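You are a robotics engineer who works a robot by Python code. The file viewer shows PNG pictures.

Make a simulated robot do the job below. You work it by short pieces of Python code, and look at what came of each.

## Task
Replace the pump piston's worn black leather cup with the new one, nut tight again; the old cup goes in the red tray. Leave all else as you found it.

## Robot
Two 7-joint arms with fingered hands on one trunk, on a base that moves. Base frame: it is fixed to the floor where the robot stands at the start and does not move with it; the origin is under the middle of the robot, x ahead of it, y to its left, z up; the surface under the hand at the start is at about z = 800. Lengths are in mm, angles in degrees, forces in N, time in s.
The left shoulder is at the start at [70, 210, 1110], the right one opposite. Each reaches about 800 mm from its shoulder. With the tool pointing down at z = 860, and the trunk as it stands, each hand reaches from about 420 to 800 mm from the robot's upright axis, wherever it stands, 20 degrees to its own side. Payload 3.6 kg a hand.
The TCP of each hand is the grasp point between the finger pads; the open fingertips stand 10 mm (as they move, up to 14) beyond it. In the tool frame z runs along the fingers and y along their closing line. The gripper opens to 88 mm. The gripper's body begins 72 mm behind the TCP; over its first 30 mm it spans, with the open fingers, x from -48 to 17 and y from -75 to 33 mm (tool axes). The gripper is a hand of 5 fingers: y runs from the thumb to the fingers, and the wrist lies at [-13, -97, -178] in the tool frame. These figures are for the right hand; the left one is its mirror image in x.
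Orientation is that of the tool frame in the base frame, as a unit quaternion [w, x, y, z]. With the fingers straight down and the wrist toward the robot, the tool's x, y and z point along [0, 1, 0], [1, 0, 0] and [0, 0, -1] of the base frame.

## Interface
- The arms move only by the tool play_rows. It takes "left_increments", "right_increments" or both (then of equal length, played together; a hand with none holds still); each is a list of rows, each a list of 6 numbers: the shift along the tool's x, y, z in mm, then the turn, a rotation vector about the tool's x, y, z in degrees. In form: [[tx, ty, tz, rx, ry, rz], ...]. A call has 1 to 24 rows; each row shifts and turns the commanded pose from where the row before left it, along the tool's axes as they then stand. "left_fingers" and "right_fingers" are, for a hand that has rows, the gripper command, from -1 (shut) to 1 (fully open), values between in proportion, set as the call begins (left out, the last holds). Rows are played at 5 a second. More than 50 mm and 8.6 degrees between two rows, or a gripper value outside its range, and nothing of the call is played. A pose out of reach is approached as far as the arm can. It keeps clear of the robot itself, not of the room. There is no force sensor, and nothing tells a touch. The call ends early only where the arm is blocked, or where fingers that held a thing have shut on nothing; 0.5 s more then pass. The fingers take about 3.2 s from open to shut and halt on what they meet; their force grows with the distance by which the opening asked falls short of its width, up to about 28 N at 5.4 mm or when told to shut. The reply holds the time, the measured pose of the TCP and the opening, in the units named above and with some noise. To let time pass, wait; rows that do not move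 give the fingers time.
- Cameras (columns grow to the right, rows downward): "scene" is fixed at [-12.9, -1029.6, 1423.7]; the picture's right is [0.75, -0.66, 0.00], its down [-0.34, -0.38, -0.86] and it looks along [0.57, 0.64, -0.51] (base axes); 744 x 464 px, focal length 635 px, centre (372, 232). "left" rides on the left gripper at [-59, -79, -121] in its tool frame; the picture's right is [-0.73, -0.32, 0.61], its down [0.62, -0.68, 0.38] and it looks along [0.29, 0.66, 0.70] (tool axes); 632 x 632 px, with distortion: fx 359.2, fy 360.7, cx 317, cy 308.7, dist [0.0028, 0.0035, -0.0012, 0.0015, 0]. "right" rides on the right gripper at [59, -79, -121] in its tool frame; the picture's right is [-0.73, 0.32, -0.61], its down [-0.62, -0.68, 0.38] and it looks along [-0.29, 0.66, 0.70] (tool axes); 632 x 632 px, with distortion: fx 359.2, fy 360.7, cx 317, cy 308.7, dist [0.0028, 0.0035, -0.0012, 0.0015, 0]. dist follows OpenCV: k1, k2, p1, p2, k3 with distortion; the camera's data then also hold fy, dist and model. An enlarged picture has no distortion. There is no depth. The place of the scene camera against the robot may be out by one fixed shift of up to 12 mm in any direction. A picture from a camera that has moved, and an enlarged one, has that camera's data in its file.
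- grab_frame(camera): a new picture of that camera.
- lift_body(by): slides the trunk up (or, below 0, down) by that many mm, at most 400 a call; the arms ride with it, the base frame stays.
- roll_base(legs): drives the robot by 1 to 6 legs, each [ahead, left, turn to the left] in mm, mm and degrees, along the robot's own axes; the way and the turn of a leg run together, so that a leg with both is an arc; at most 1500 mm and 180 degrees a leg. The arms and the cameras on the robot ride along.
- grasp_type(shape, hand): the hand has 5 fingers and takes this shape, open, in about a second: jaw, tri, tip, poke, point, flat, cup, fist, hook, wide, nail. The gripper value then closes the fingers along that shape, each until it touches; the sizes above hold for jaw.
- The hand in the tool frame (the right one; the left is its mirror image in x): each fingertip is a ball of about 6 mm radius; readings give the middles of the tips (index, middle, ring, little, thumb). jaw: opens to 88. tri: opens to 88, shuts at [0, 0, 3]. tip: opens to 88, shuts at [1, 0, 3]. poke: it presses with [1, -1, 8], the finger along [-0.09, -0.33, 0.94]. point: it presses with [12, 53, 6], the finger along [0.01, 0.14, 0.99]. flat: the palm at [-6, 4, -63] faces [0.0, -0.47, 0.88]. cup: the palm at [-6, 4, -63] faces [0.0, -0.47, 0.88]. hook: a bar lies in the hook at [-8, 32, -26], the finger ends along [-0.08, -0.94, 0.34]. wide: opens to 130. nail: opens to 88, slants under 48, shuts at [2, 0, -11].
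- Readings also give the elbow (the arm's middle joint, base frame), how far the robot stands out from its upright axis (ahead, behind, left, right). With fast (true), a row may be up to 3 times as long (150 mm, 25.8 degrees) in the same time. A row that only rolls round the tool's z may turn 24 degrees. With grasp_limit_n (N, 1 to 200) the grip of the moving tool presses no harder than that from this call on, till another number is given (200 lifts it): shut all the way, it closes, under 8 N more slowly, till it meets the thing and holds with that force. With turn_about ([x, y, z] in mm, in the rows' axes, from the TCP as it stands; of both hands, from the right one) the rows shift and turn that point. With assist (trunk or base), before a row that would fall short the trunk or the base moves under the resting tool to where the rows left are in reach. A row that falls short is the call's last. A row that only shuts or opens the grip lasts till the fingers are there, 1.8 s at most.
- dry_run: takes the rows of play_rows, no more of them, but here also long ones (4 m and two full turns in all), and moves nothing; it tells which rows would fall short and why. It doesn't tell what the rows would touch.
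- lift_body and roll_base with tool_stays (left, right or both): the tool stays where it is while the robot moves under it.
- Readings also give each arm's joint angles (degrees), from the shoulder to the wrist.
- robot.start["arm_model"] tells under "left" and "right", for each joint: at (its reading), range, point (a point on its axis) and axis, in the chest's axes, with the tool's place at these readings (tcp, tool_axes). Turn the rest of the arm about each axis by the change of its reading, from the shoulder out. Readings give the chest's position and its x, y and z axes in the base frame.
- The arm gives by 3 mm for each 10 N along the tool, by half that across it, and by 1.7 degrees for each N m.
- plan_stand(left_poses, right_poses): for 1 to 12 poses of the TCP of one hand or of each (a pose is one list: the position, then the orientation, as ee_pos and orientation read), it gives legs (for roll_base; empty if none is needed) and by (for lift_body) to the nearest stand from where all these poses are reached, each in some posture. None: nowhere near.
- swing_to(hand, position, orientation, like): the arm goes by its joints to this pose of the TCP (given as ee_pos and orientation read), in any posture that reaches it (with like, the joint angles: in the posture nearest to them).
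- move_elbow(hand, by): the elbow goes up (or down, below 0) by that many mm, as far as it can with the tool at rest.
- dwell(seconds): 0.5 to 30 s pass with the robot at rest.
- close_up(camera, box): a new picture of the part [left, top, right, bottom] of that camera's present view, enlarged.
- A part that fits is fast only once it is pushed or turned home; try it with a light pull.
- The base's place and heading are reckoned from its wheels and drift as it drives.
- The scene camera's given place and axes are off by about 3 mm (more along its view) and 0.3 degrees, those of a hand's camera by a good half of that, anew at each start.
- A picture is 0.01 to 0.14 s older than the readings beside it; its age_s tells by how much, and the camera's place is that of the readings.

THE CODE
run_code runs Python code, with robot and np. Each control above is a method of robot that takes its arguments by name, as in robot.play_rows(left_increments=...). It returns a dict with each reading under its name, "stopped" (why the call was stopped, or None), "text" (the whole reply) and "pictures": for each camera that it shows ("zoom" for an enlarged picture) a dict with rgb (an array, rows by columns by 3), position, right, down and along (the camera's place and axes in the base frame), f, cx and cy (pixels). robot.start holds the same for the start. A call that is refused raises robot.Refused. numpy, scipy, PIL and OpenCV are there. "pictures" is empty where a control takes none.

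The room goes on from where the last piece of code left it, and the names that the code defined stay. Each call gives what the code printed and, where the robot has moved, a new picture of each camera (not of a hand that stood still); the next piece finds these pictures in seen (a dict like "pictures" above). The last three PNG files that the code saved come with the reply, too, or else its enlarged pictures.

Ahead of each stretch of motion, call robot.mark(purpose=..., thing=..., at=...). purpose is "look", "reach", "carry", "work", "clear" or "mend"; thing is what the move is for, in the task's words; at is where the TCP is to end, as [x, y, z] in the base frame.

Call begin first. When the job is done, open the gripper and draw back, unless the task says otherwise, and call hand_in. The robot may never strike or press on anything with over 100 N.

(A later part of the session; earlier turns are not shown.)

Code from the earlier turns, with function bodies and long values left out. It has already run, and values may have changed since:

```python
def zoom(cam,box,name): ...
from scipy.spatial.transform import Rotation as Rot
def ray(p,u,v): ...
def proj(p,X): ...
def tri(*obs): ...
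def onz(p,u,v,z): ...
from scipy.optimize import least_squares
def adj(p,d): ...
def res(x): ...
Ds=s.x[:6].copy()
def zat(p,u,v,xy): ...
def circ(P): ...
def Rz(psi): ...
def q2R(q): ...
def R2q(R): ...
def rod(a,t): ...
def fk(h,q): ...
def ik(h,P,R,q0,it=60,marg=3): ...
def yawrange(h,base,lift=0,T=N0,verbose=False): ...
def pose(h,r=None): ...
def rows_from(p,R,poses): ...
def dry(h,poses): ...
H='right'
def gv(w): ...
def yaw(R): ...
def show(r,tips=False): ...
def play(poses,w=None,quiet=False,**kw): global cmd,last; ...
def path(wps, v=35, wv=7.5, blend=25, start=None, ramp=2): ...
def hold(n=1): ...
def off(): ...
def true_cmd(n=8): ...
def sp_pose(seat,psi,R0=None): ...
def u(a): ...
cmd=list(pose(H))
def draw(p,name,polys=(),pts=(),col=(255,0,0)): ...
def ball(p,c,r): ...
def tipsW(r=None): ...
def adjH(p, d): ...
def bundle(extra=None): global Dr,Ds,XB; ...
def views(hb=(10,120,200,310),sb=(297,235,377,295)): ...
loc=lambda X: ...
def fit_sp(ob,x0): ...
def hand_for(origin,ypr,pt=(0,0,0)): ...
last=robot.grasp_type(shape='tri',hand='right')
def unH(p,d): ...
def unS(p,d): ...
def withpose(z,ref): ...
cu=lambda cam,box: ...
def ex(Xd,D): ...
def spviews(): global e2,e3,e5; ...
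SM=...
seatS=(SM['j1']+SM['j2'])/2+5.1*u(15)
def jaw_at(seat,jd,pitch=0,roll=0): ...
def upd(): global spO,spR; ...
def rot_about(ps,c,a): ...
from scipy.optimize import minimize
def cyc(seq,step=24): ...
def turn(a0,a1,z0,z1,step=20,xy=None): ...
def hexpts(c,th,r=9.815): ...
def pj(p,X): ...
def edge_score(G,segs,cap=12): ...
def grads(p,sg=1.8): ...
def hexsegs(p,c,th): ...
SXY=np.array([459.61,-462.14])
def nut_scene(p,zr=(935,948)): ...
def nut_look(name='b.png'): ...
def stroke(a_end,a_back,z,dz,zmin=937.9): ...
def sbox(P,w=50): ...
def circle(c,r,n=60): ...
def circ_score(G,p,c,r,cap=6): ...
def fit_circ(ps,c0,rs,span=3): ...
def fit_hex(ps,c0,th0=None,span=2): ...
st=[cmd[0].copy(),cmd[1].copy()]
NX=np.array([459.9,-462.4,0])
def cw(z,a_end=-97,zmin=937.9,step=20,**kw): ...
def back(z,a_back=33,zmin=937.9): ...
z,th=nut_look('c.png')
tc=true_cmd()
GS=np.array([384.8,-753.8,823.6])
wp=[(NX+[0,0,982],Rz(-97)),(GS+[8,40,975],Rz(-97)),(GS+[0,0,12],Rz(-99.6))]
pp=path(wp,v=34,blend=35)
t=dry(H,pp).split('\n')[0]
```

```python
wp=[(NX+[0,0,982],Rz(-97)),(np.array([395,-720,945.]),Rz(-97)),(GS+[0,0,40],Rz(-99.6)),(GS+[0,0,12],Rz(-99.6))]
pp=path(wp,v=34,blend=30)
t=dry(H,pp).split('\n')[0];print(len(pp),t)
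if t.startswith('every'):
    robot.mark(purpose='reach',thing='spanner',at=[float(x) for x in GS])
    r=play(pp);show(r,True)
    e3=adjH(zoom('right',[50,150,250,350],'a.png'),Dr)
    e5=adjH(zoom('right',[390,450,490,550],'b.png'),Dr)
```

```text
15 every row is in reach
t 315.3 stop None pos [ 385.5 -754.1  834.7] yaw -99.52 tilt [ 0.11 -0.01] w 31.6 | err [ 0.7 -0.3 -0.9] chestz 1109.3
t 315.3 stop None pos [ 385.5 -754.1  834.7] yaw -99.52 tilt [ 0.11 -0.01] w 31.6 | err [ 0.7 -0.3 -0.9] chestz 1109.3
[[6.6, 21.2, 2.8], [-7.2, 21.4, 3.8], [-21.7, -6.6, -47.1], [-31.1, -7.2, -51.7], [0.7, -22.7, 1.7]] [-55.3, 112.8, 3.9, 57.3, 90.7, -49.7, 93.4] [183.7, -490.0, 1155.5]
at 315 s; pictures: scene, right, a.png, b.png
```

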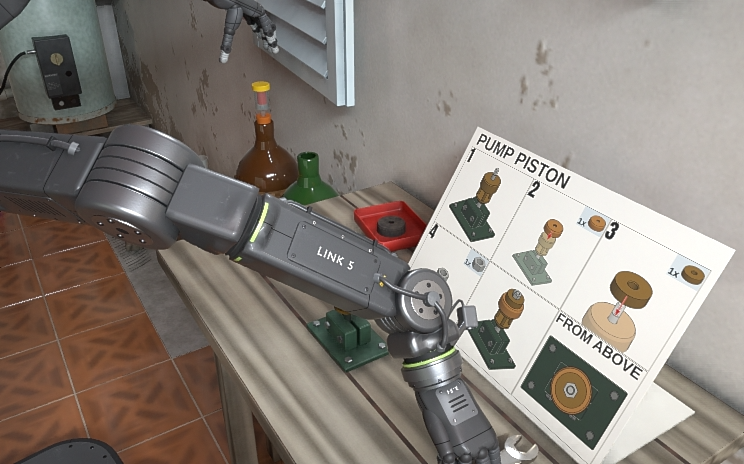

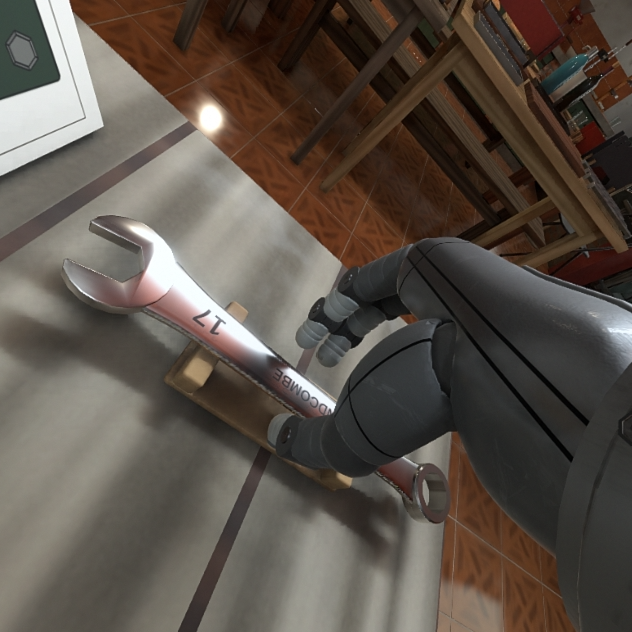

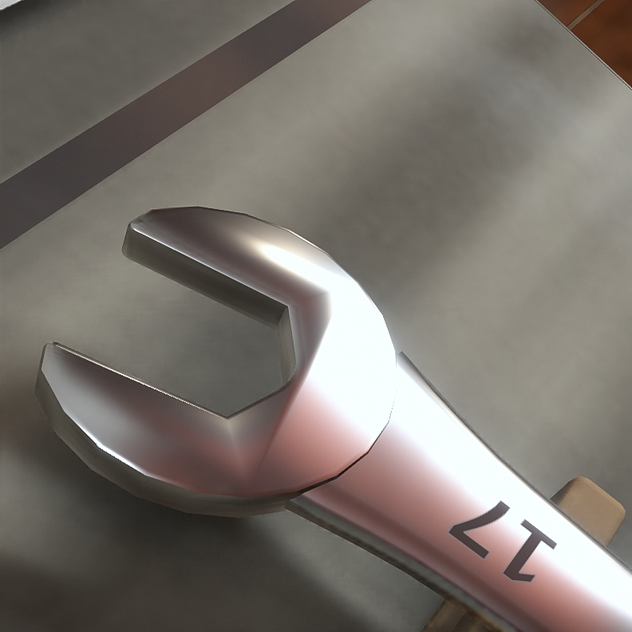

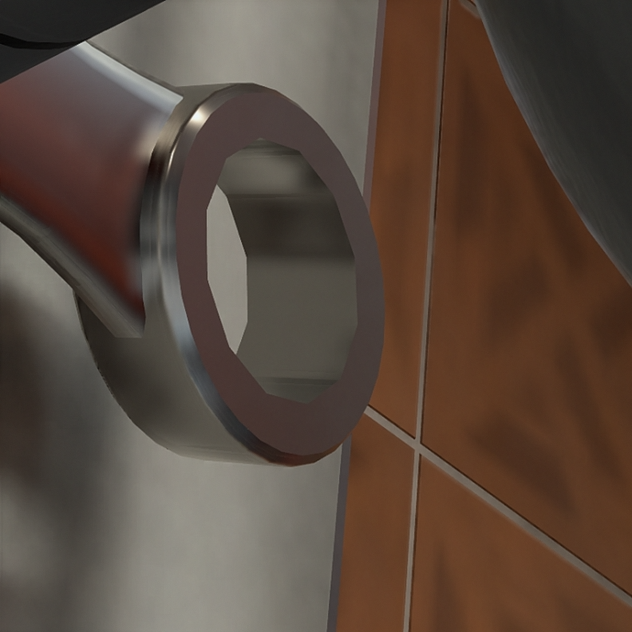

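```python
def pnp(ob,roll=None,x0=None,sr=1.0):
    x0=np.r_[pose(H)[0],yaw(cmd[1])+90,0,0] if x0 is None else x0
    def res(x):
        R=Rot.from_euler('ZYX',x[3:],degrees=True).as_matrix()
        e=np.concatenate([pj(p,x[:3]+R@SM[k])-uv for p,k,uv in ob])/1.5
        return e if roll is None else np.r_[e,(x[5]-roll)/sr]
    s=least_squares(res,x0);return s.x[:3],Rot.from_euler('ZYX',s.x[3:],degrees=True).as_matrix(),s.x[3:],float(np.sqrt((s.fun**2).mean()))
def ob5(j0,j1,j2,sev,ring): return [(e3,'j0',j0),(e3,'j1',j1),(e3,'j2',j2),(e3,'sev',sev),(e5,'ringT',ring)]
p_,Rt=pose(H)
for nm,o,rl in [('now',ob5((53,343),(228,417),(288,306),(449,532),(282,270)),0),
 ('closed',ob5((55,303),(243,387),(301,276),(477,511),(405,263)),0),
 ('lifted',ob5((50,317),(236,397),(296,286),(472,517),(419,261)),3),
 ('release',ob5((67,305),(253,390),(311,277),(483,515),(392,297)),4)]:
    for rr_ in(rl,None):
        O_,R_,ypr,e=pnp(o,rr_);print(nm,Rt.T@(O_+R_@[5.5,0,0]-p_),ypr,round(e,2),O_)
print(Rt.T@(seen['right']['position']-p_))
```

```text
now [ 0.19 -0.85 13.11] [-9.91 -0.97  0.02] 0.55 [ 380.44 -752.35  821.5 ]
now [ 0.19 -0.85 13.1 ] [-9.91 -0.97  0.05] 0.57 [ 380.44 -752.35  821.5 ]
closed [-0.14 -1.84  2.38] [-9.27 -0.6   2.49] 1.26 [ 380.24 -751.38  832.27]
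closed [-0.22 -2.15  2.29] [-9.21 -0.68  4.97] 0.71 [ 380.21 -751.07  832.35]
lifted [-0.28 -2.12  2.74] [-9.09  0.36  3.62] 0.88 [ 380.15 -751.09  831.99]
lifted [-0.3  -2.2   2.72] [-9.08  0.34  4.23] 0.88 [ 380.15 -751.02  832.01]
release [-1.1  -2.8   2.95] [-10.01  -1.28   3.65] 0.46 [ 379.46 -750.2   831.62]
release [-1.09 -2.75  2.96] [-10.02  -1.27   3.31] 0.46 [ 379.47 -750.25  831.61]
[  60.45  -78.76 -120.97]
at 315 s; pictures: none, as the robot has not moved
```

```python
r=play(path([(cmd[0]+cmd[1]@[0.4,0.8,10.4],Rz(-99.9))],v=4.5))
e3=adjH(zoom('right',[50,150,250,350],'a.png'),Dr)
e5=adjH(zoom('right',[390,450,490,550],'b.png'),Dr)
```

```text
t 316.6 stop None pos [ 387.7 -755.3  824.7] yaw -99.52 tilt [0.01 0.11] w 31.6 | err [ 2.64 -0.64 -0.5 ] chestz 1109.3
at 317 s; pictures: scene, right, a.png, b.png
```

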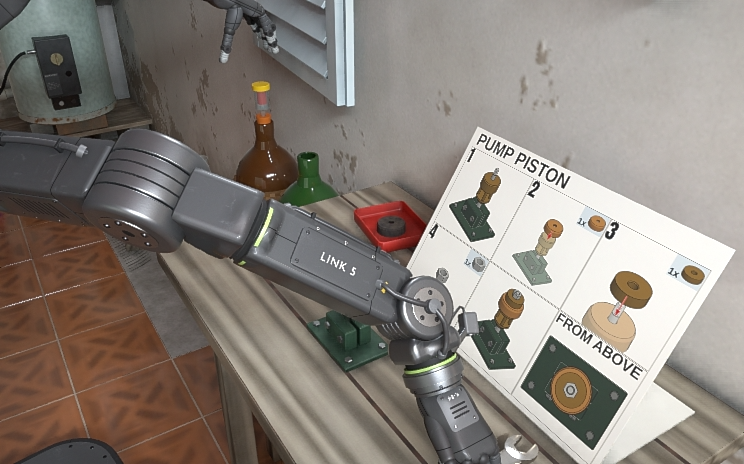

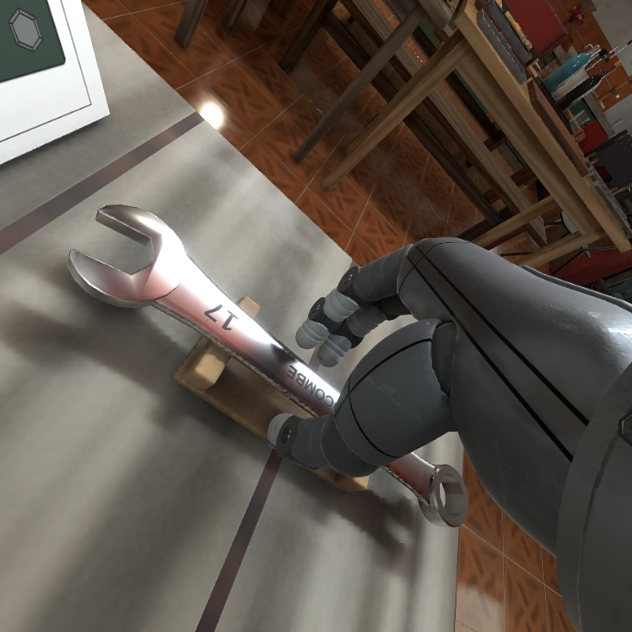

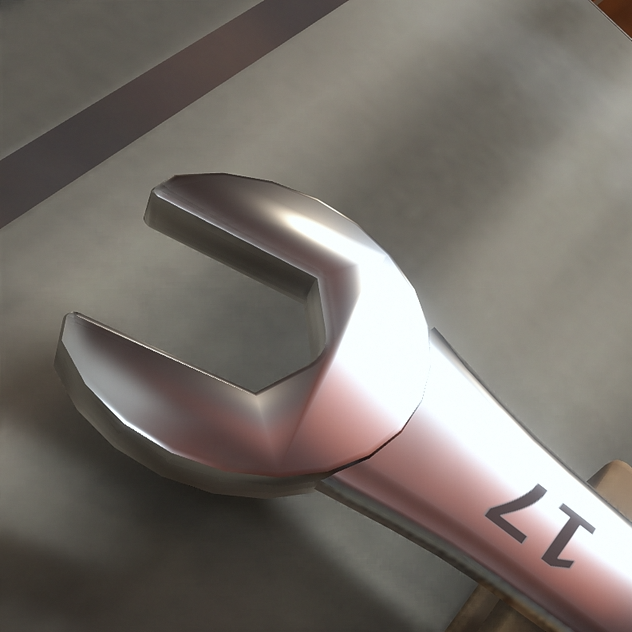

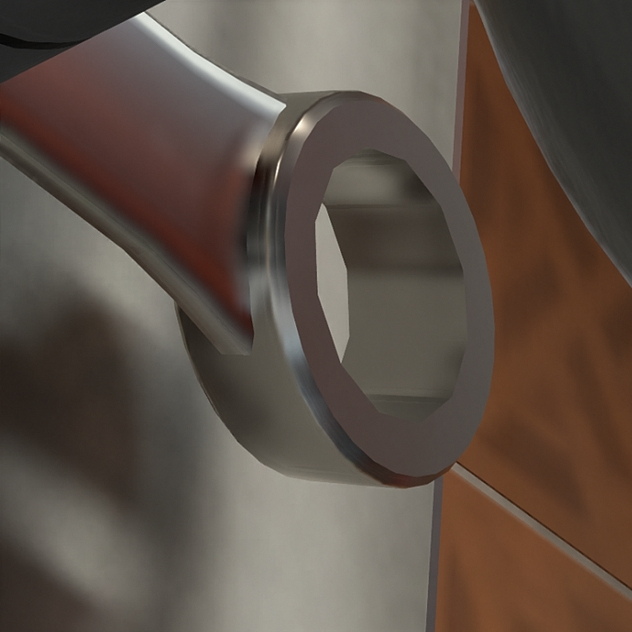

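```python
camT=np.array([60.45,-78.76,-120.97])
O_,R_,ypr,e=pnp(ob5((76,313),(258,394),(317,278),(486,514),(391,284)),0)
p_,Rt=pose(H);g_=Rt.T@(O_+R_@[5.5,0,0]-seen['right']['position'])+camT;print(g_,ypr,e,O_)
SPrest=O_.copy()
c0=cmd[0]-[0,0,g_[2]-2.7] if abs(g_[2]-2.7)>0.5 else cmd[0]
r=play([(c0,cmd[1])]*6,w=0,grasp_limit_n=9);show(r,True)
e3=adjH(zoom('right',[50,150,250,350],'c.png'),Dr)
if 9<r['right_width']<18:
    robot.mark(purpose='carry',thing='spanner to the nut',at=[381,-502,935])
    r=play([(c0+[0,0,d],cmd[1]) for d in(2,6,11,16)]);show(r,True)
e3=adjH(zoom('right',[50,150,250,350],'a.png'),Dr)
e5=adjH(zoom('right',[390,450,490,550],'b.png'),Dr)
```

```text
[-1.25 -1.17  4.05] [-10.02  -0.87  -0.04] 0.41844720460636214 [ 381.12 -752.21  822.05]
t 318.3 stop None pos [ 388.1 -755.2  822.5] yaw -99.52 tilt [ 0. -0.] w 15.2 | err [ 3.04 -0.54 -1.35] chestz 1109.3
t 318.3 stop None pos [ 388.1 -755.2  822.5] yaw -99.52 tilt [ 0. -0.] w 15.2 | err [ 3.04 -0.54 -1.35] chestz 1109.3
[[6.3, 12.0, 2.4], [-7.8, 12.0, 3.0], [-21.2, -5.8, -50.2], [-29.8, -6.8, -55.4], [-0.5, -13.8, 2.2]] [-60.3, 113.5, 6.4, 55.1, 92.6, -48.1, 93.0] [191.9, -489.2, 1147.9]
t 319.7 stop None pos [ 387.3 -756.4  840.2] yaw -99.52 tilt [0.01 0.11] w 14.9 | err [ 2.24 -1.74  0.35] chestz 1109.3
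t 319.7 stop None pos [ 387.3 -756.4  840.2] yaw -99.52 tilt [0.01 0.11] w 14.9 | err [ 2.24 -1.74  0.35] chestz 1109.3
[[6.3, 12.0, 2.4], [-7.8, 12.0, 3.0], [-21.1, -3.9, -54.7], [-31.0, -5.5, -58.7], [-1.3, -14.0, 2.1]] [-55.6, 112.9, 4.9, 56.2, 91.3, -50.3, 92.1] [188.5, -493.5, 1154.2]
at 320 s; pictures: scene, right, c.png, a.png, b.png
```

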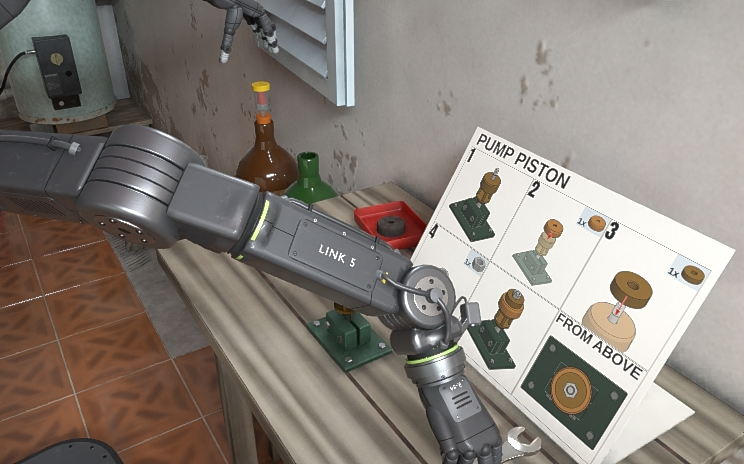

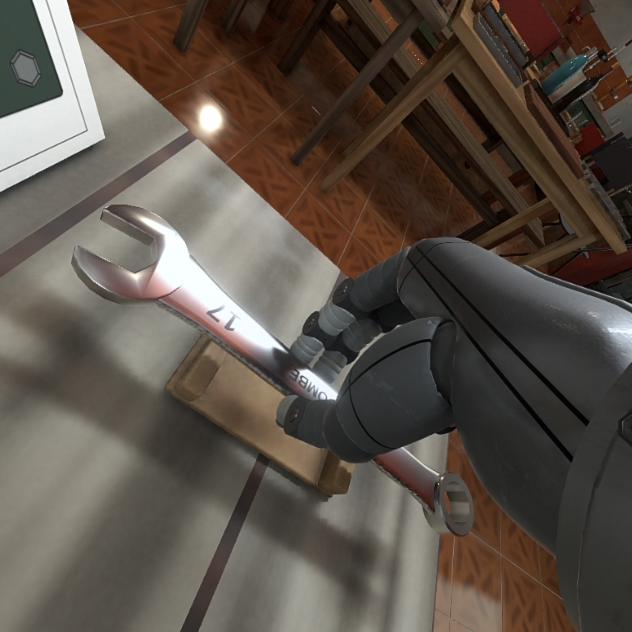

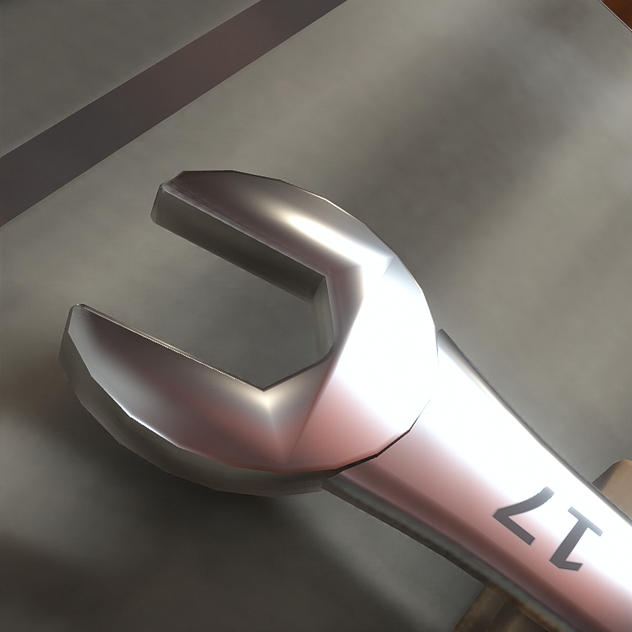

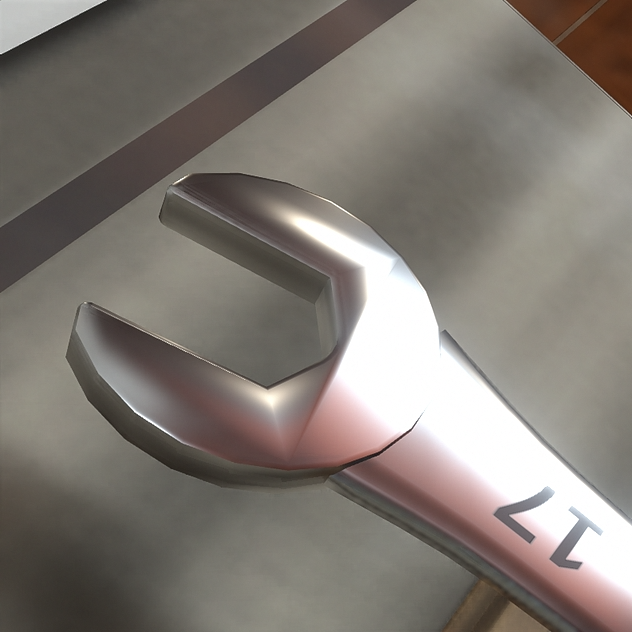

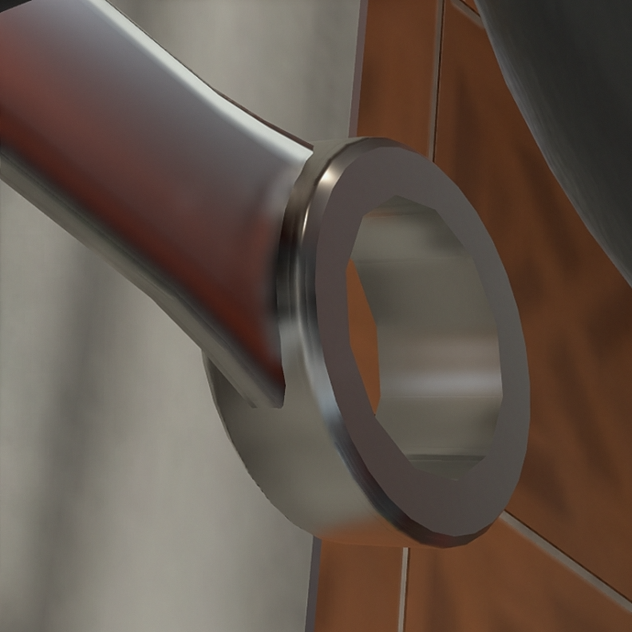

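```python
Op,Rp,ypr,e=pnp(ob5((87,303),(270,387),(330,277),(493,514),(425,338)));print(Op,ypr,e)
def tcp_cam(): 
    Rt=pose(H)[1];return cu('right',[0,0,632,632])['position']-Rt@camT
cmd[0]=true_cmd();pc=(tcp_cam()+pose(H)[0])/2;print(pc,cmd[0])
Rt=pose(H)[1];spO=Rt.T@(Op-pc);spR=Rt.T@Rp
jd=41.3;N1=np.array([459.8,-462.2,932.8])
wp=[jaw_at([466,-745,905],14),jaw_at(N1-62*u(jd)+[0,-25,26],jd),jaw_at(N1-32*u(jd)+[0,0,5],jd)]
pp=path(wp,v=22,wv=5,blend=35,ramp=3)
t=dry(H,(pp+[jaw_at(N1,jd),jaw_at(N1,jd-25),jaw_at(N1,jd-55)])[:24]).split('\n')[0];print(len(pp),t)
if t.startswith('every'):
    r=play(pp);show(r,True)
    a1,b1=views((0,110,210,320),(295,240,375,290))
    e5=adjH(zoom('right',[390,450,490,550],'c.png'),Dr)
```

```text
[ 381.96 -751.35  837.25] [-11.45  -0.25   1.71] 0.869299555788126
[ 388.14 -755.82  839.64] [ 386.54 -754.99  839.16]
18 every row is in reach
t 324.0 stop None pos [ 358.1 -526.3  940.8] yaw -61.51 tilt [ 0.42 -1.19] w 14.9 | err [-1.8   0.15  0.54] chestz 1109.0
t 324.0 stop None pos [ 358.1 -526.3  940.8] yaw -61.51 tilt [ 0.42 -1.19] w 14.9 | err [-1.8   0.15  0.54] chestz 1109.0
[[6.3, 12.0, 2.4], [-7.8, 12.0, 3.0], [-21.1, -3.9, -54.7], [-31.0, -5.5, -58.7], [-1.3, -14.0, 2.1]] [7.2, 131.8, -36.7, 125.9, 64.1, -47.4, 106.8] [68.8, -448.6, 1299.0]
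at 324 s; pictures: scene, right, a.png, b.png, c.png
```

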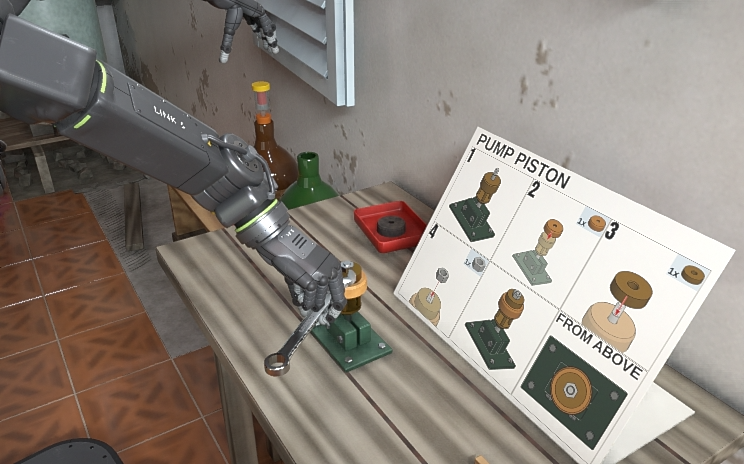

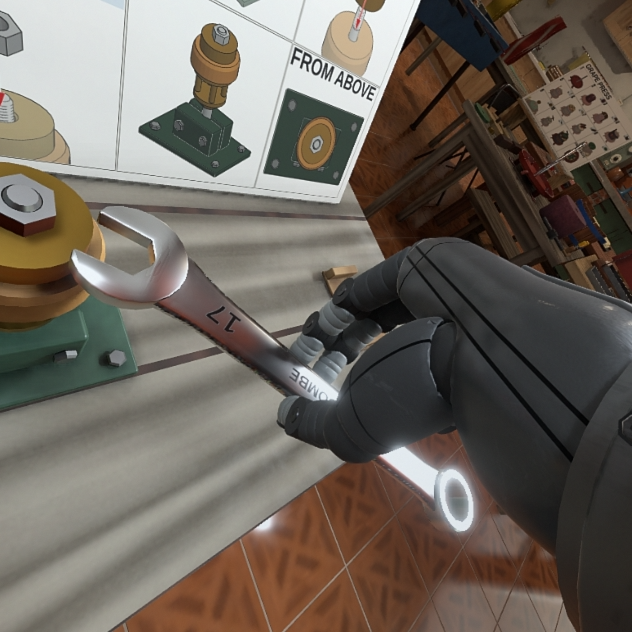

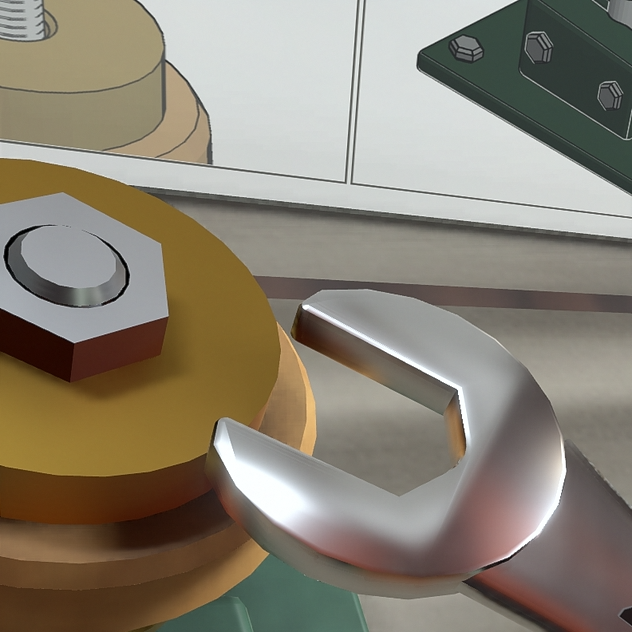

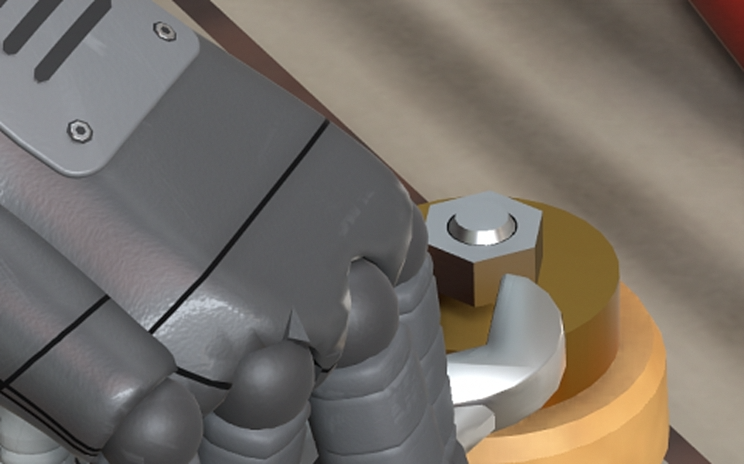

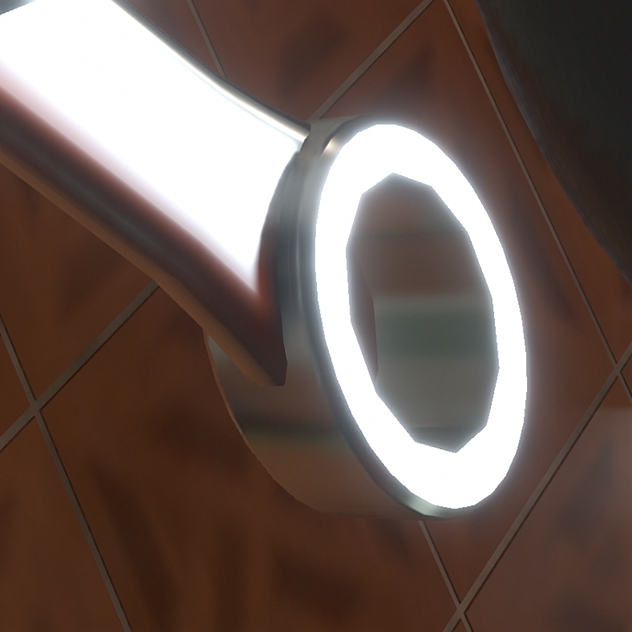

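```python
NP=np.array([tri((a1,*a),(b1,*b))[0] for a,b in[((64,192),(543,210)),((161,244),(536,247)),((168,317),(473,262))]])
th=nut_scene(b1,(936,937))[1];print(th)
a01=np.degrees(np.arctan2(*(NP[0]-NP[1])[1::-1]));a02=np.degrees(np.arctan2(*(NP[0]-NP[2])[1::-1]))+30;print(NP,a01,a02)
jd=(th+a01+2*a02)/4
Nc=np.mean([NP[k]-9.815*u(jd-60*(k+1)) for k in range(3)],0);Rj=Rot.from_euler('z',jd,degrees=True).as_matrix();print(Nc,jd)
for k,a,b in[('j2',(459,389),(487,346)),('j3',(302,305),(505,275))]:print(k,(tri((a1,*a),(b1,*b))[0]-Nc)@Rj)
Op,Rp,ypr,e=pnp([(a1,'j0',(226,418)),(a1,'j1',(400,496)),(a1,'j2',(459,389)),(a1,'sev',(618,614)),(b1,'j2',(487,346)),(b1,'j3',(506,275)),(e5,'ringT',(423,312))]);print(ypr,e)
seat=Op+Rp@seatS;print((seat-Nc)@Rj)
def cmd_for(seat_t,jd_t):
    Rd=Rot.from_euler('z',jd_t-15,degrees=True).as_matrix()@Rp.T;s0=Op+Rp@seatS
    return (seat_t+Rd@(cmd[0]-s0),Rd@cmd[1])
tg=cmd_for(Nc+Rj@[-22,0,-3.5],jd);print(tg[0]-cmd[0])
assert np.linalg.norm(tg[0]-cmd[0])<20 and e<2.5
r=play(path([tg],v=6))
a1,b1=views((0,110,210,320),(295,240,375,290))
e5=adjH(zoom('right',[390,450,490,550],'c.png'),Dr)
```

```text
44.77466370968152
[[ 469.21 -465.26  936.81]
 [ 462.24 -471.94  936.47]
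 [ 452.66 -468.94  936.51]] 43.75555503604412 42.53901792139219
[ 459.85 -462.35  936.6 ] 43.402063647127505
j2 [-39.01  -5.73   5.19]
j3 [-20.36  -6.05   5.09]
[27.48  0.17  2.24] 1.3394782515385988
[-33.56   3.19   2.3 ]
[11.27  4.49 -5.87]
t 325.6 stop None pos [ 370.3 -522.9  934.3] yaw -60.79 tilt [ 1.81 -3.32] w 14.9 | err [-0.87 -0.94 -0.09] chestz 1109.0
at 326 s; pictures: scene, right, a.png, b.png, c.png
```

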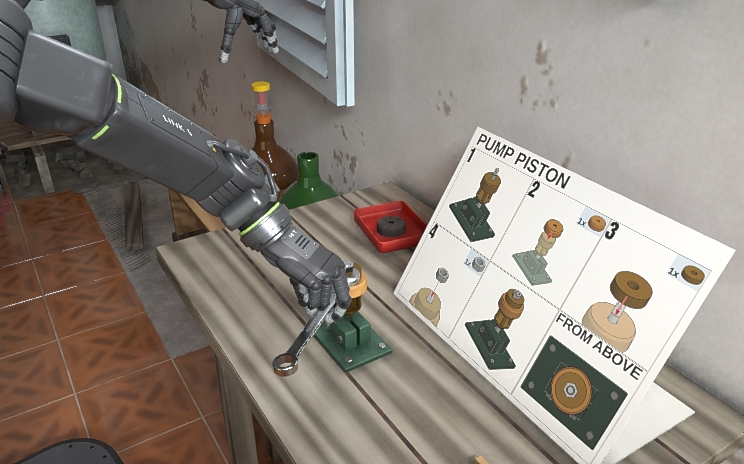

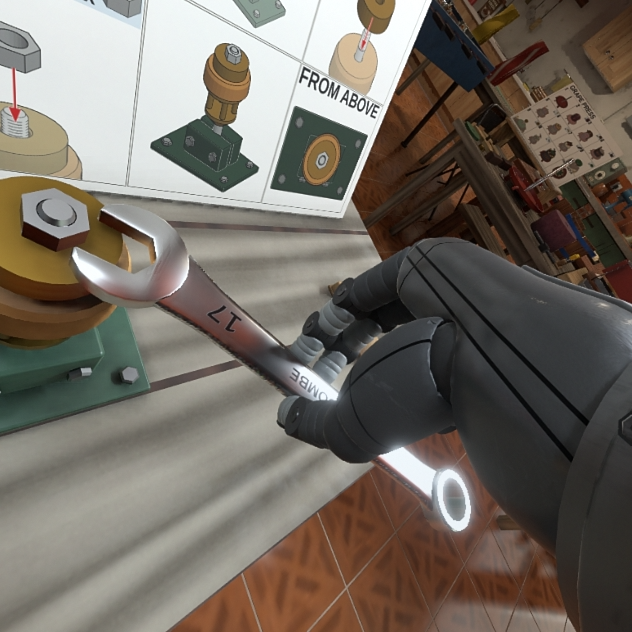

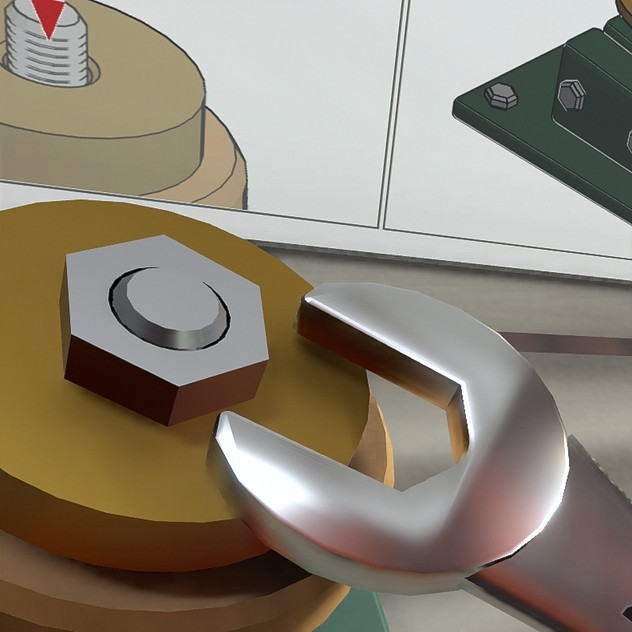

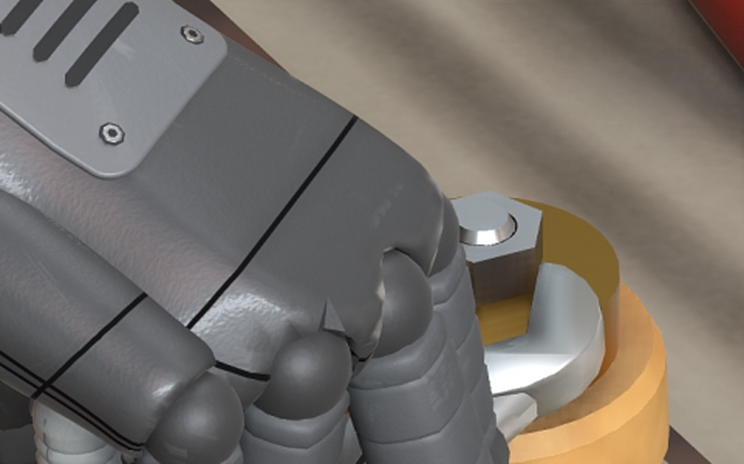

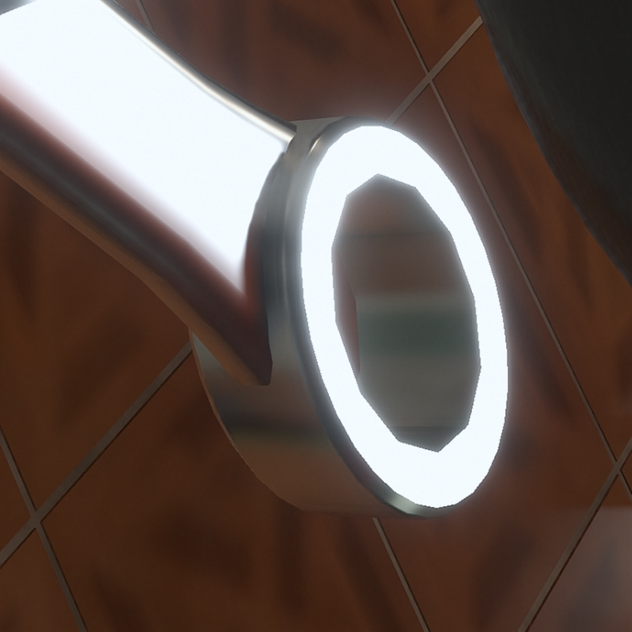

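```python
zt=np.mean([tri((a1,*a),(b1,*b))[0][2] for a,b in[((67,255),(488,191)),((164,235),(543,210)),((260,286),(536,247)),((269,359),(473,262))]])
NP=np.array([onz(a1,*uv,zt) for uv in[(67,255),(164,235),(260,286),(269,359),(177,386),(71,333)]]);Nc=NP.mean(0)
ang=np.degrees(np.arctan2(*(NP-Nc)[:,1::-1].T));jd=np.degrees(np.angle(np.exp(6j*np.radians(ang)).mean()))/6%60;print(Nc,jd,np.linalg.norm(NP-Nc,axis=1))
Rj=Rot.from_euler('z',jd,degrees=True).as_matrix()
for k,a,b in[('j2',(462,383),(526,337)),('j3',(305,298),(543,263))]:print(k,(tri((a1,*a),(b1,*b))[0]-Nc)@Rj)
Op,Rp,ypr,e=pnp([(a1,'j0',(228,411)),(a1,'j1',(402,492)),(a1,'j2',(462,383)),(a1,'sev',(621,612)),(b1,'j2',(526,337)),(b1,'j3',(544,263)),(e5,'ringT',(407,313))]);print(ypr,e)
seat=Op+Rp@seatS;dv=(seat-Nc)@Rj;print(dv)
assert abs(dv[1])<2.5 and -5<dv[2]<-2 and abs(ypr[0]+15-jd)<3 and e<2.5
st=rot_about(cmd,seat,jd-15-ypr[0])
robot.mark(purpose='work',thing='spanner onto the nut',at=[float(x) for x in st[0]+Rj@[22,0,0]])
r=play([(st[0]+Rj@[-dv[0]*t,-dv[1],-3.7-dv[2]],st[1]) for t in(.04,.13,.24,.37,.52,.7,.87,1.0)])
a1,b1=views((0,140,210,350),(295,240,375,290))
e5=adjH(zoom('right',[390,450,490,550],'c.png'),Dr)
```

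```text
[ 456.85 -463.13  937.  ] 42.72963545504339 [9.57 9.63 9.73 9.7  9.66 9.6 ]
j2 [-26.9  -11.3   -0.45]
j3 [ -8.35 -11.23  -0.12]
[28.22 -1.4  -5.46] 1.7337492435921835
[-22.01  -2.65  -4.1 ]
Traceback (most recent call last):
  File "code104", line 9, in <module>
    assert abs(dv[1])<2.5 and -5<dv[2]<-2 and abs(ypr[0]+15-jd)<3 and e<2.5
           ^^^^^^^^^^^^^^^^^^^^^^^^^^^^^^^^^^^^^^^^^^^^^^^^^^^^^^^^^^^^^^^^
AssertionError
at 326 s; pictures: none, as the robot has not moved
```

```python
def anchor(p,uvs,th0,zt=936.4):
    def res(x):
        P=hexpts([*SXY,zt],x[3])[[0,5,4,3,2,1]]
        return np.r_[(pj(p,P-x[:3])-np.array(uvs)).ravel()/1.0,x[:3]/1.5]
    s=least_squares(res,[0,0,0,th0]);print('anchor',s.x,s.fun[:12].round(1));return s.x[:3],s.x[3]
def sh(p,d):
    q=dict(p);q['position']=p['position']+d;return q
d,jd=anchor(a1,[(67,255),(164,235),(260,286),(269,359),(177,386),(71,333)],43)
A1,E5=sh(a1,d),sh(e5,d);Nc=np.r_[SXY,936.4];Rj=Rot.from_euler('z',jd,degrees=True).as_matrix()
for k,a,b in[('j2',(462,383),(526,337)),('j3',(305,298),(543,263))]:
    X,e=tri((A1,*a),(b1,*b));print(k,(X-Nc)@Rj,e)
ob=[(A1,'j0',(228,411)),(A1,'j1',(402,492)),(A1,'j2',(462,383)),(A1,'j3',(305,298)),(A1,'sev',(621,612)),(E5,'ringT',(407,313))]
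for o in(ob,ob+[(b1,'j2',(526,337)),(b1,'j3',(544,263))]):
    Op,Rp,ypr,e=pnp(o,0,sr=3);seat=Op+Rp@seatS;dv=(seat-Nc)@Rj;print(ypr,e,dv,[(Op+Rp@SM[k]-Nc)@Rj for k in('j0','j3','j0b','j3b')])
```

```text
anchor [ 1.43  1.75  1.34 42.64] [-0.6 -0.8  0.7 -0.  -0.3  0.7 -0.6 -0.1  1.1  0.  -0.3  0.3]
j2 [-27.74 -10.54  -0.38] [0.2, 0.2]
j3 [ -8.99 -10.41  -0.08] [0.06, 0.06]
[28.12 -1.11 -1.93] 0.9189408465084064 [-22.58  -1.19  -3.04] [array([-9.96,  8.35, -0.27]), array([ -8.93, -10.17,   0.43]), array([-9.9 ,  8.12, -6.27]), array([ -8.87, -10.39,  -5.56])]
[27.98 -0.9  -1.59] 0.9801371666808909 [-22.58  -1.57  -3.63] [array([-9.93,  7.92, -0.82]), array([ -8.94, -10.61,  -0.24]), array([-9.88,  7.73, -6.82]), array([ -8.89, -10.79,  -6.24])]
at 326 s; pictures: none, as the robot has not moved
```

```python
st=rot_about(cmd,seat,jd-15-ypr[0])
robot.mark(purpose='work',thing='spanner onto the nut',at=[float(x) for x in st[0]+Rj@[22.5,1.4,0]])
r=play([(st[0]+Rj@[22.6*t,1.45,-0.1],st[1]) for t in(.04,.12,.22,.35,.5,.68,.86,1.0)])
a1,b1=views((0,140,210,350),(295,240,375,290))
e5=adjH(zoom('right',[390,450,490,550],'c.png'),Dr)
```

```text
t 327.6 stop None pos [ 384.1 -504.5  936.2] yaw -60.89 tilt [ 1.67 -3.24] w 12.8 | err [-2.46  0.65  1.91] chestz 1109.0
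at 328 s; pictures: scene, right, a.png, b.png, c.png
```

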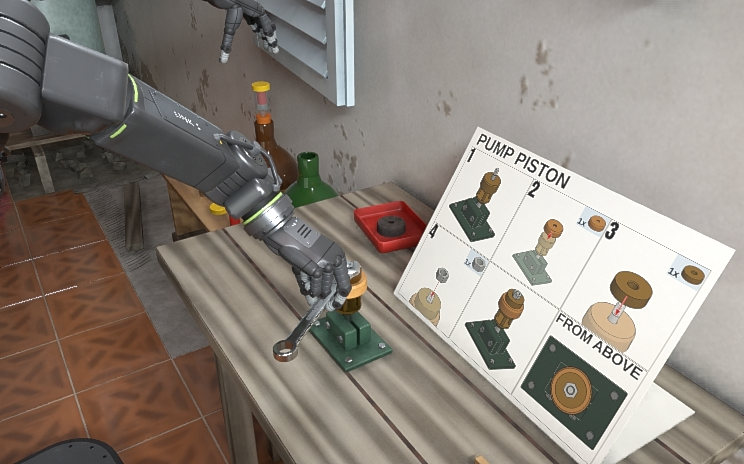

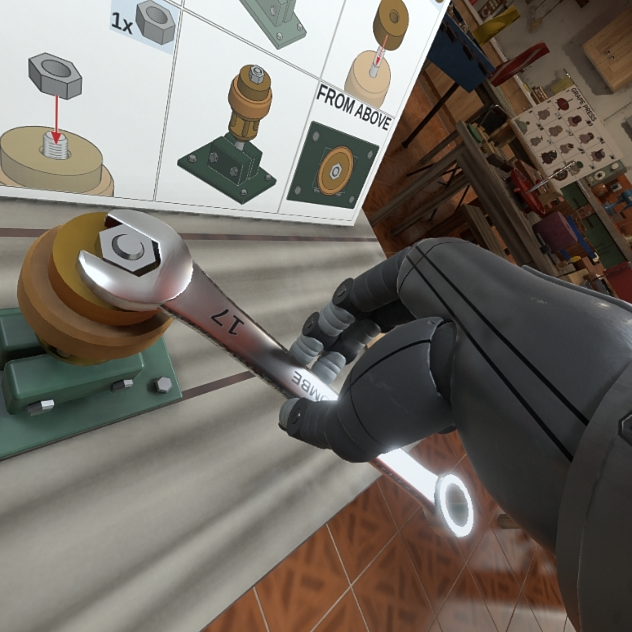

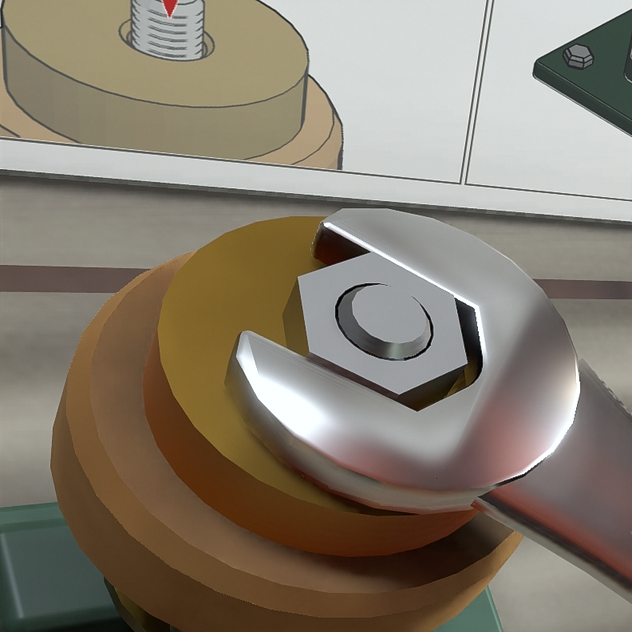

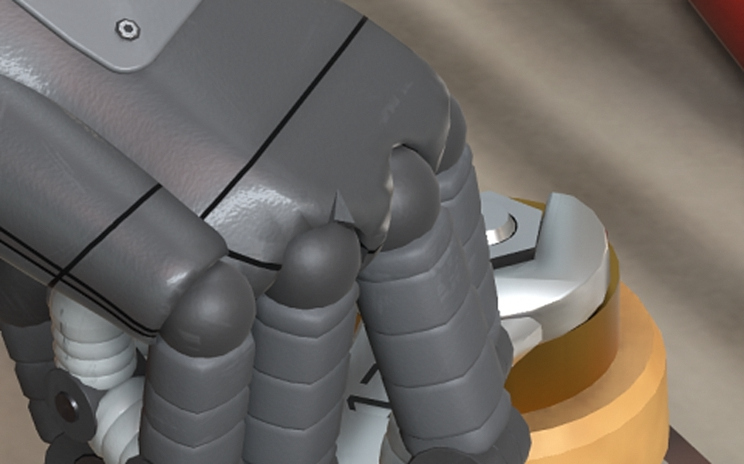

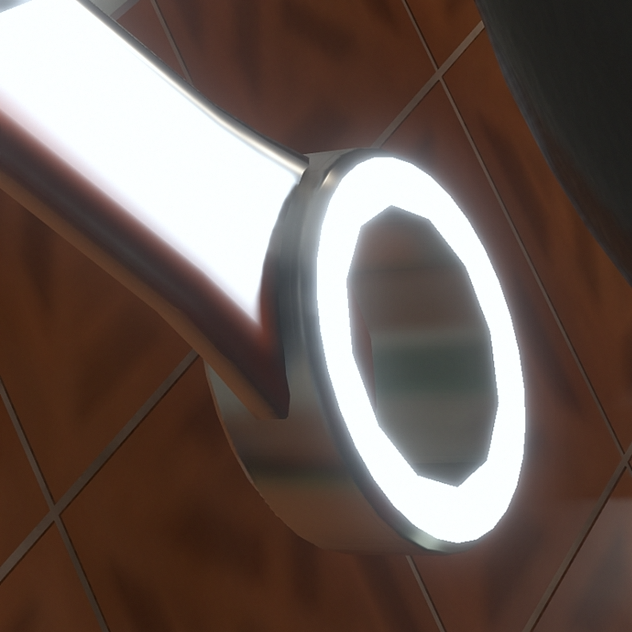

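```python
def nut_hand(th0,name='a.png'):
    p=adjH(cu('right',[70,190,190,310]),Dr);G=grads(p,1.8)
    def f(x):
        q=pj(p,hexpts([x[0],x[1],936.4],x[2]*5,9.815*(1+x[3]/20)));return -edge_score(G,np.stack([q[:-1],q[1:]],1),8)
    g=np.arange(-3.5,3.6,.5)
    L=sorted((f([SXY[0]+x,SXY[1]+y,t/5,0]),x,y,t) for x in g for y in g for t in th0+np.arange(-4,13,4))[:5];out=[]
    for b in L:
        x0=np.array([SXY[0]+b[1],SXY[1]+b[2],b[3]/5,0]);s=minimize(f,x0,method='Nelder-Mead',options=dict(initial_simplex=x0+np.r_[np.zeros((1,4)),np.eye(4)*.2]));out.append((s.fun,tuple(s.x)))
    fn,x=min(out);draw(p,name,[hexpts([x[0],x[1],936.4],x[2]*5,9.815*(1+x[3]/20))]);return x[2]*5,-fn
th0,sc_=nut_hand(42);print(th0,sc_)
assert abs(th0-43)<4
C=np.r_[SXY,0]+[0.3,-0.2,0]
st=[cmd[0]+Rj@[0.6,0,-0.2],cmd[1].copy()]
robot.mark(purpose='work',thing='tighten the nut with the spanner',at=[float(x) for x in rot_about(st,C,-30)[0]])
a=0;log=[]
for k in range(7):
    r=play([rot_about(st,C,-(a+d)) for d in(1.5,3.5,5.5,7)],quiet=True,grasp_limit_n=18);a+=7
    thn,sc_=nut_hand(th0-a);lag=thn-(th0-a)
    print(a,'nut %.1f lag %.1f score %.2f'%(thn,lag,sc_),'err tool',cmd[1].T@off(),'yawerr %.2f'%(yaw(pose(H)[1])-yaw(cmd[1])),r['right_width'],np.array(r['right_fingertips'])[[0,1,4],1])
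    if lag>4.2 or sc_<0.45 or r['right_width']<9:break
b1=adj(zoom('scene',[240,235,380,322],'b.png'),Ds)
e2=adjH(zoom('right',[230,310,390,470],'c.png'),Dr)
```

```text
43.3990856432421 0.9998713816100626
7 nut 37.3 lag 0.9 score 1.00 err tool [-1.78  0.75  0.04] yawerr 0.34 11.5 [ 12.1  10.8 -12.9]
14 nut 31.0 lag 1.6 score 1.00 err tool [-3.86  0.14 -1.09] yawerr 0.38 11.0 [ 11.   11.5 -14.4]
21 nut 24.7 lag 2.3 score 0.99 err tool [-1.87  0.09 -0.6 ] yawerr 0.58 12.0 [ 12.3  11.2 -14.4]
28 nut 19.0 lag 3.6 score 0.92 err tool [-1.34  0.99 -0.95] yawerr 0.35 11.1 [ 12.3  10.6 -13.1]
35 nut 10.3 lag 1.9 score 0.99 err tool [-2.05  2.08  0.03] yawerr 0.01 10.6 [ 12.3  10.6 -13.1]
42 nut 4.5 lag 3.1 score 1.00 err tool [-1.75  2.02 -0.47] yawerr 0.33 10.7 [ 12.3  12.2 -13.1]
49 nut -1.3 lag 4.3 score 1.00 err tool [-2.9   3.01  0.7 ] yawerr 0.03 11.0 [ 12.3  11.9 -13.1]
at 337 s; pictures: scene, right, a.png, b.png, c.png
```

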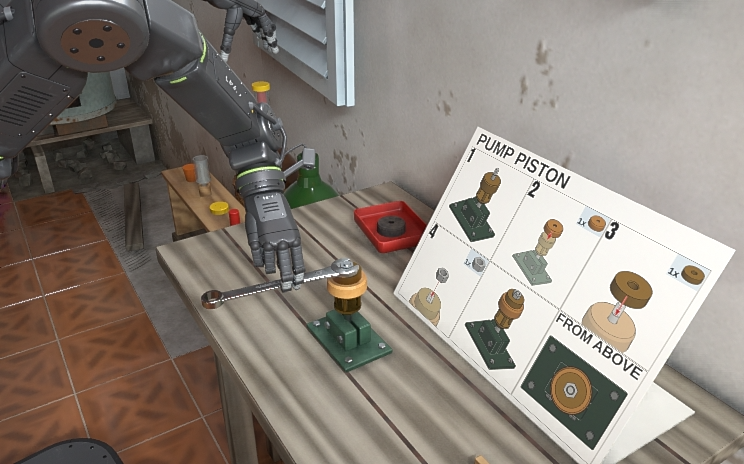

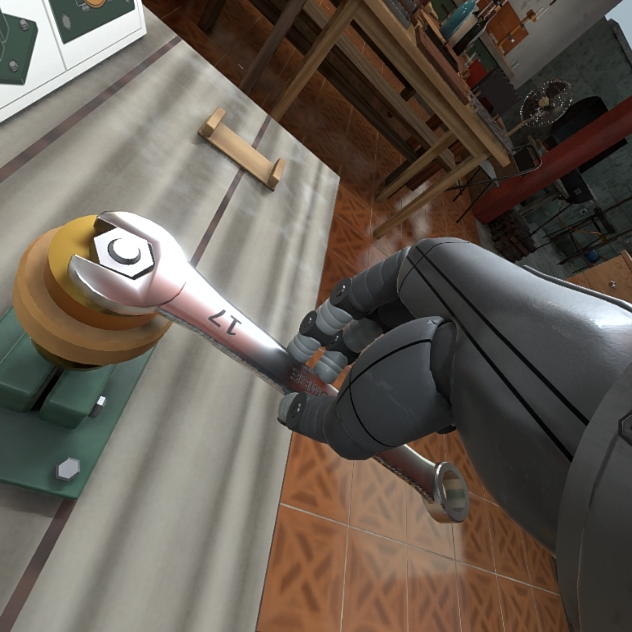

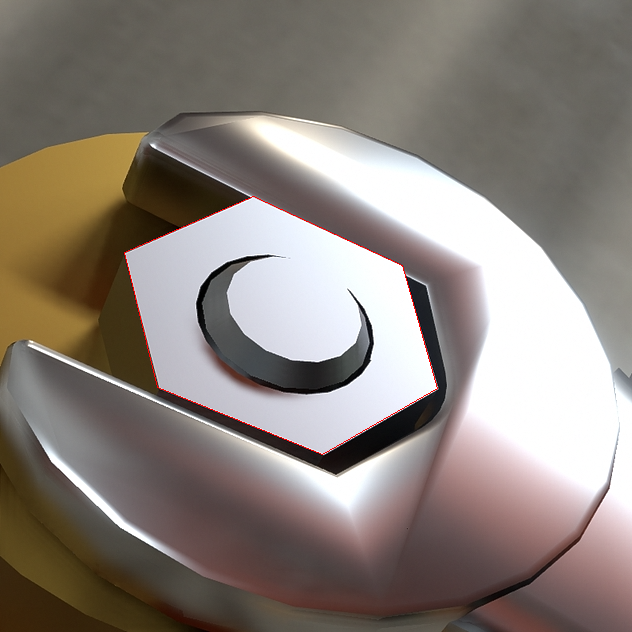

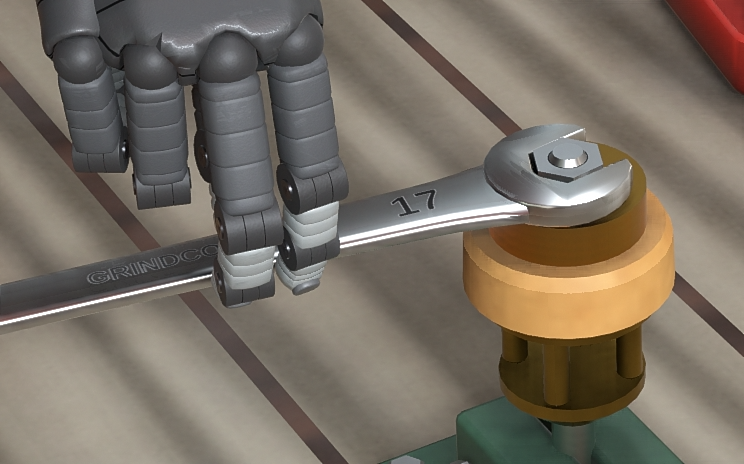

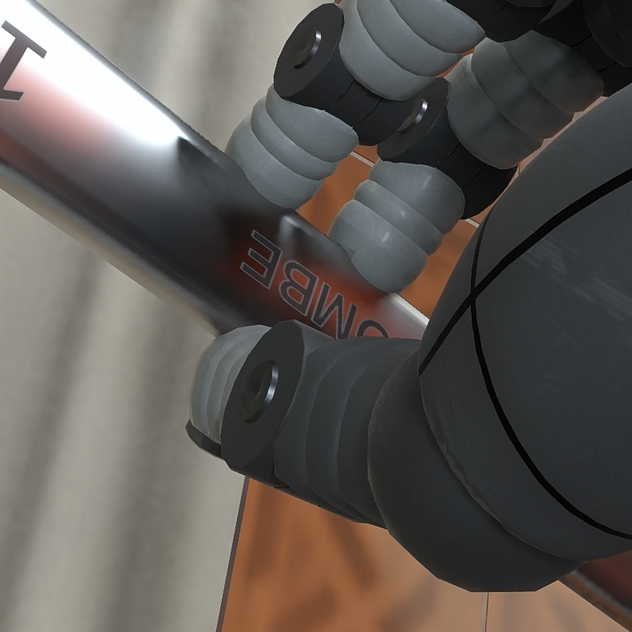

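```python
def nut_top_scene(th0,name='b.png'):
    p=adj(cu('scene',[307,238,387,288]),Ds);G=grads(p,1.6)
    def f(x):
        q=pj(p,hexpts(np.r_[SXY,x[0]]+x[2]*p['right'],x[1]*5));return -edge_score(G,np.stack([q[:-1],q[1:]],1),8)
    x0=np.array([936.2,th0/5,0]);s=minimize(f,x0,method='Nelder-Mead',options=dict(initial_simplex=x0+np.r_[np.zeros((1,3)),np.eye(3)*.1]))
    draw(p,name,[hexpts(np.r_[SXY,s.x[0]]+s.x[2]*p['right'],s.x[1]*5)]);return s.x[0],s.x[1]*5,s.x[2],-s.fun
print(nut_top_scene(-1.3))
show(last,True);print([l for l in last['text'].split('\n') if 'allow' in l])
tc=true_cmd();print('true cmd',tc-cmd[0],'defl',cmd[1].T@(pose(H)[0]-tc),cmd[1].T@(tcp_cam()-tc))
print(dry(H,[rot_about((pose(H)),C,-d) for d in range(2,26,2)]).split('\n')[0][:200])
```

```text
(np.float64(936.1229080055843), np.float64(-1.7593734384212514), np.float64(0.19919172651270534), np.float64(0.9004574655927565))
t 336.7 stop None pos [ 376.3 -437.   933.6] yaw -110.16 tilt [-1.5  -3.22] w 11.0 | err [-3.77 -1.86 -0.49] chestz 1110.1
[[8.0, 12.3, 2.7], [-7.8, 11.9, 2.9], [-20.9, -2.7, -55.5], [-31.0, -5.5, -58.7], [0.4, -13.1, 1.6]] [-26.9, 139.7, 0.9, 119.5, 96.4, -78.0, 152.0] [202.8, -409.9, 1304.7]
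["right joints allow a turn about the tool's z of: [30.0, -240.0]"]
true cmd [-1.29 -0.53 -0.3 ] defl [-1.87  2.09  0.34] [-1.02  1.55 -0.16]
right hand would fall short: row 11 (row 11: joint 2, 6 at its end (1 is at the shoulder); short by 3.0 mm and 2.0 degrees; another posture of the arm reaches the last pose; with assist the robot look
at 337 s; pictures: scene, b.png
```

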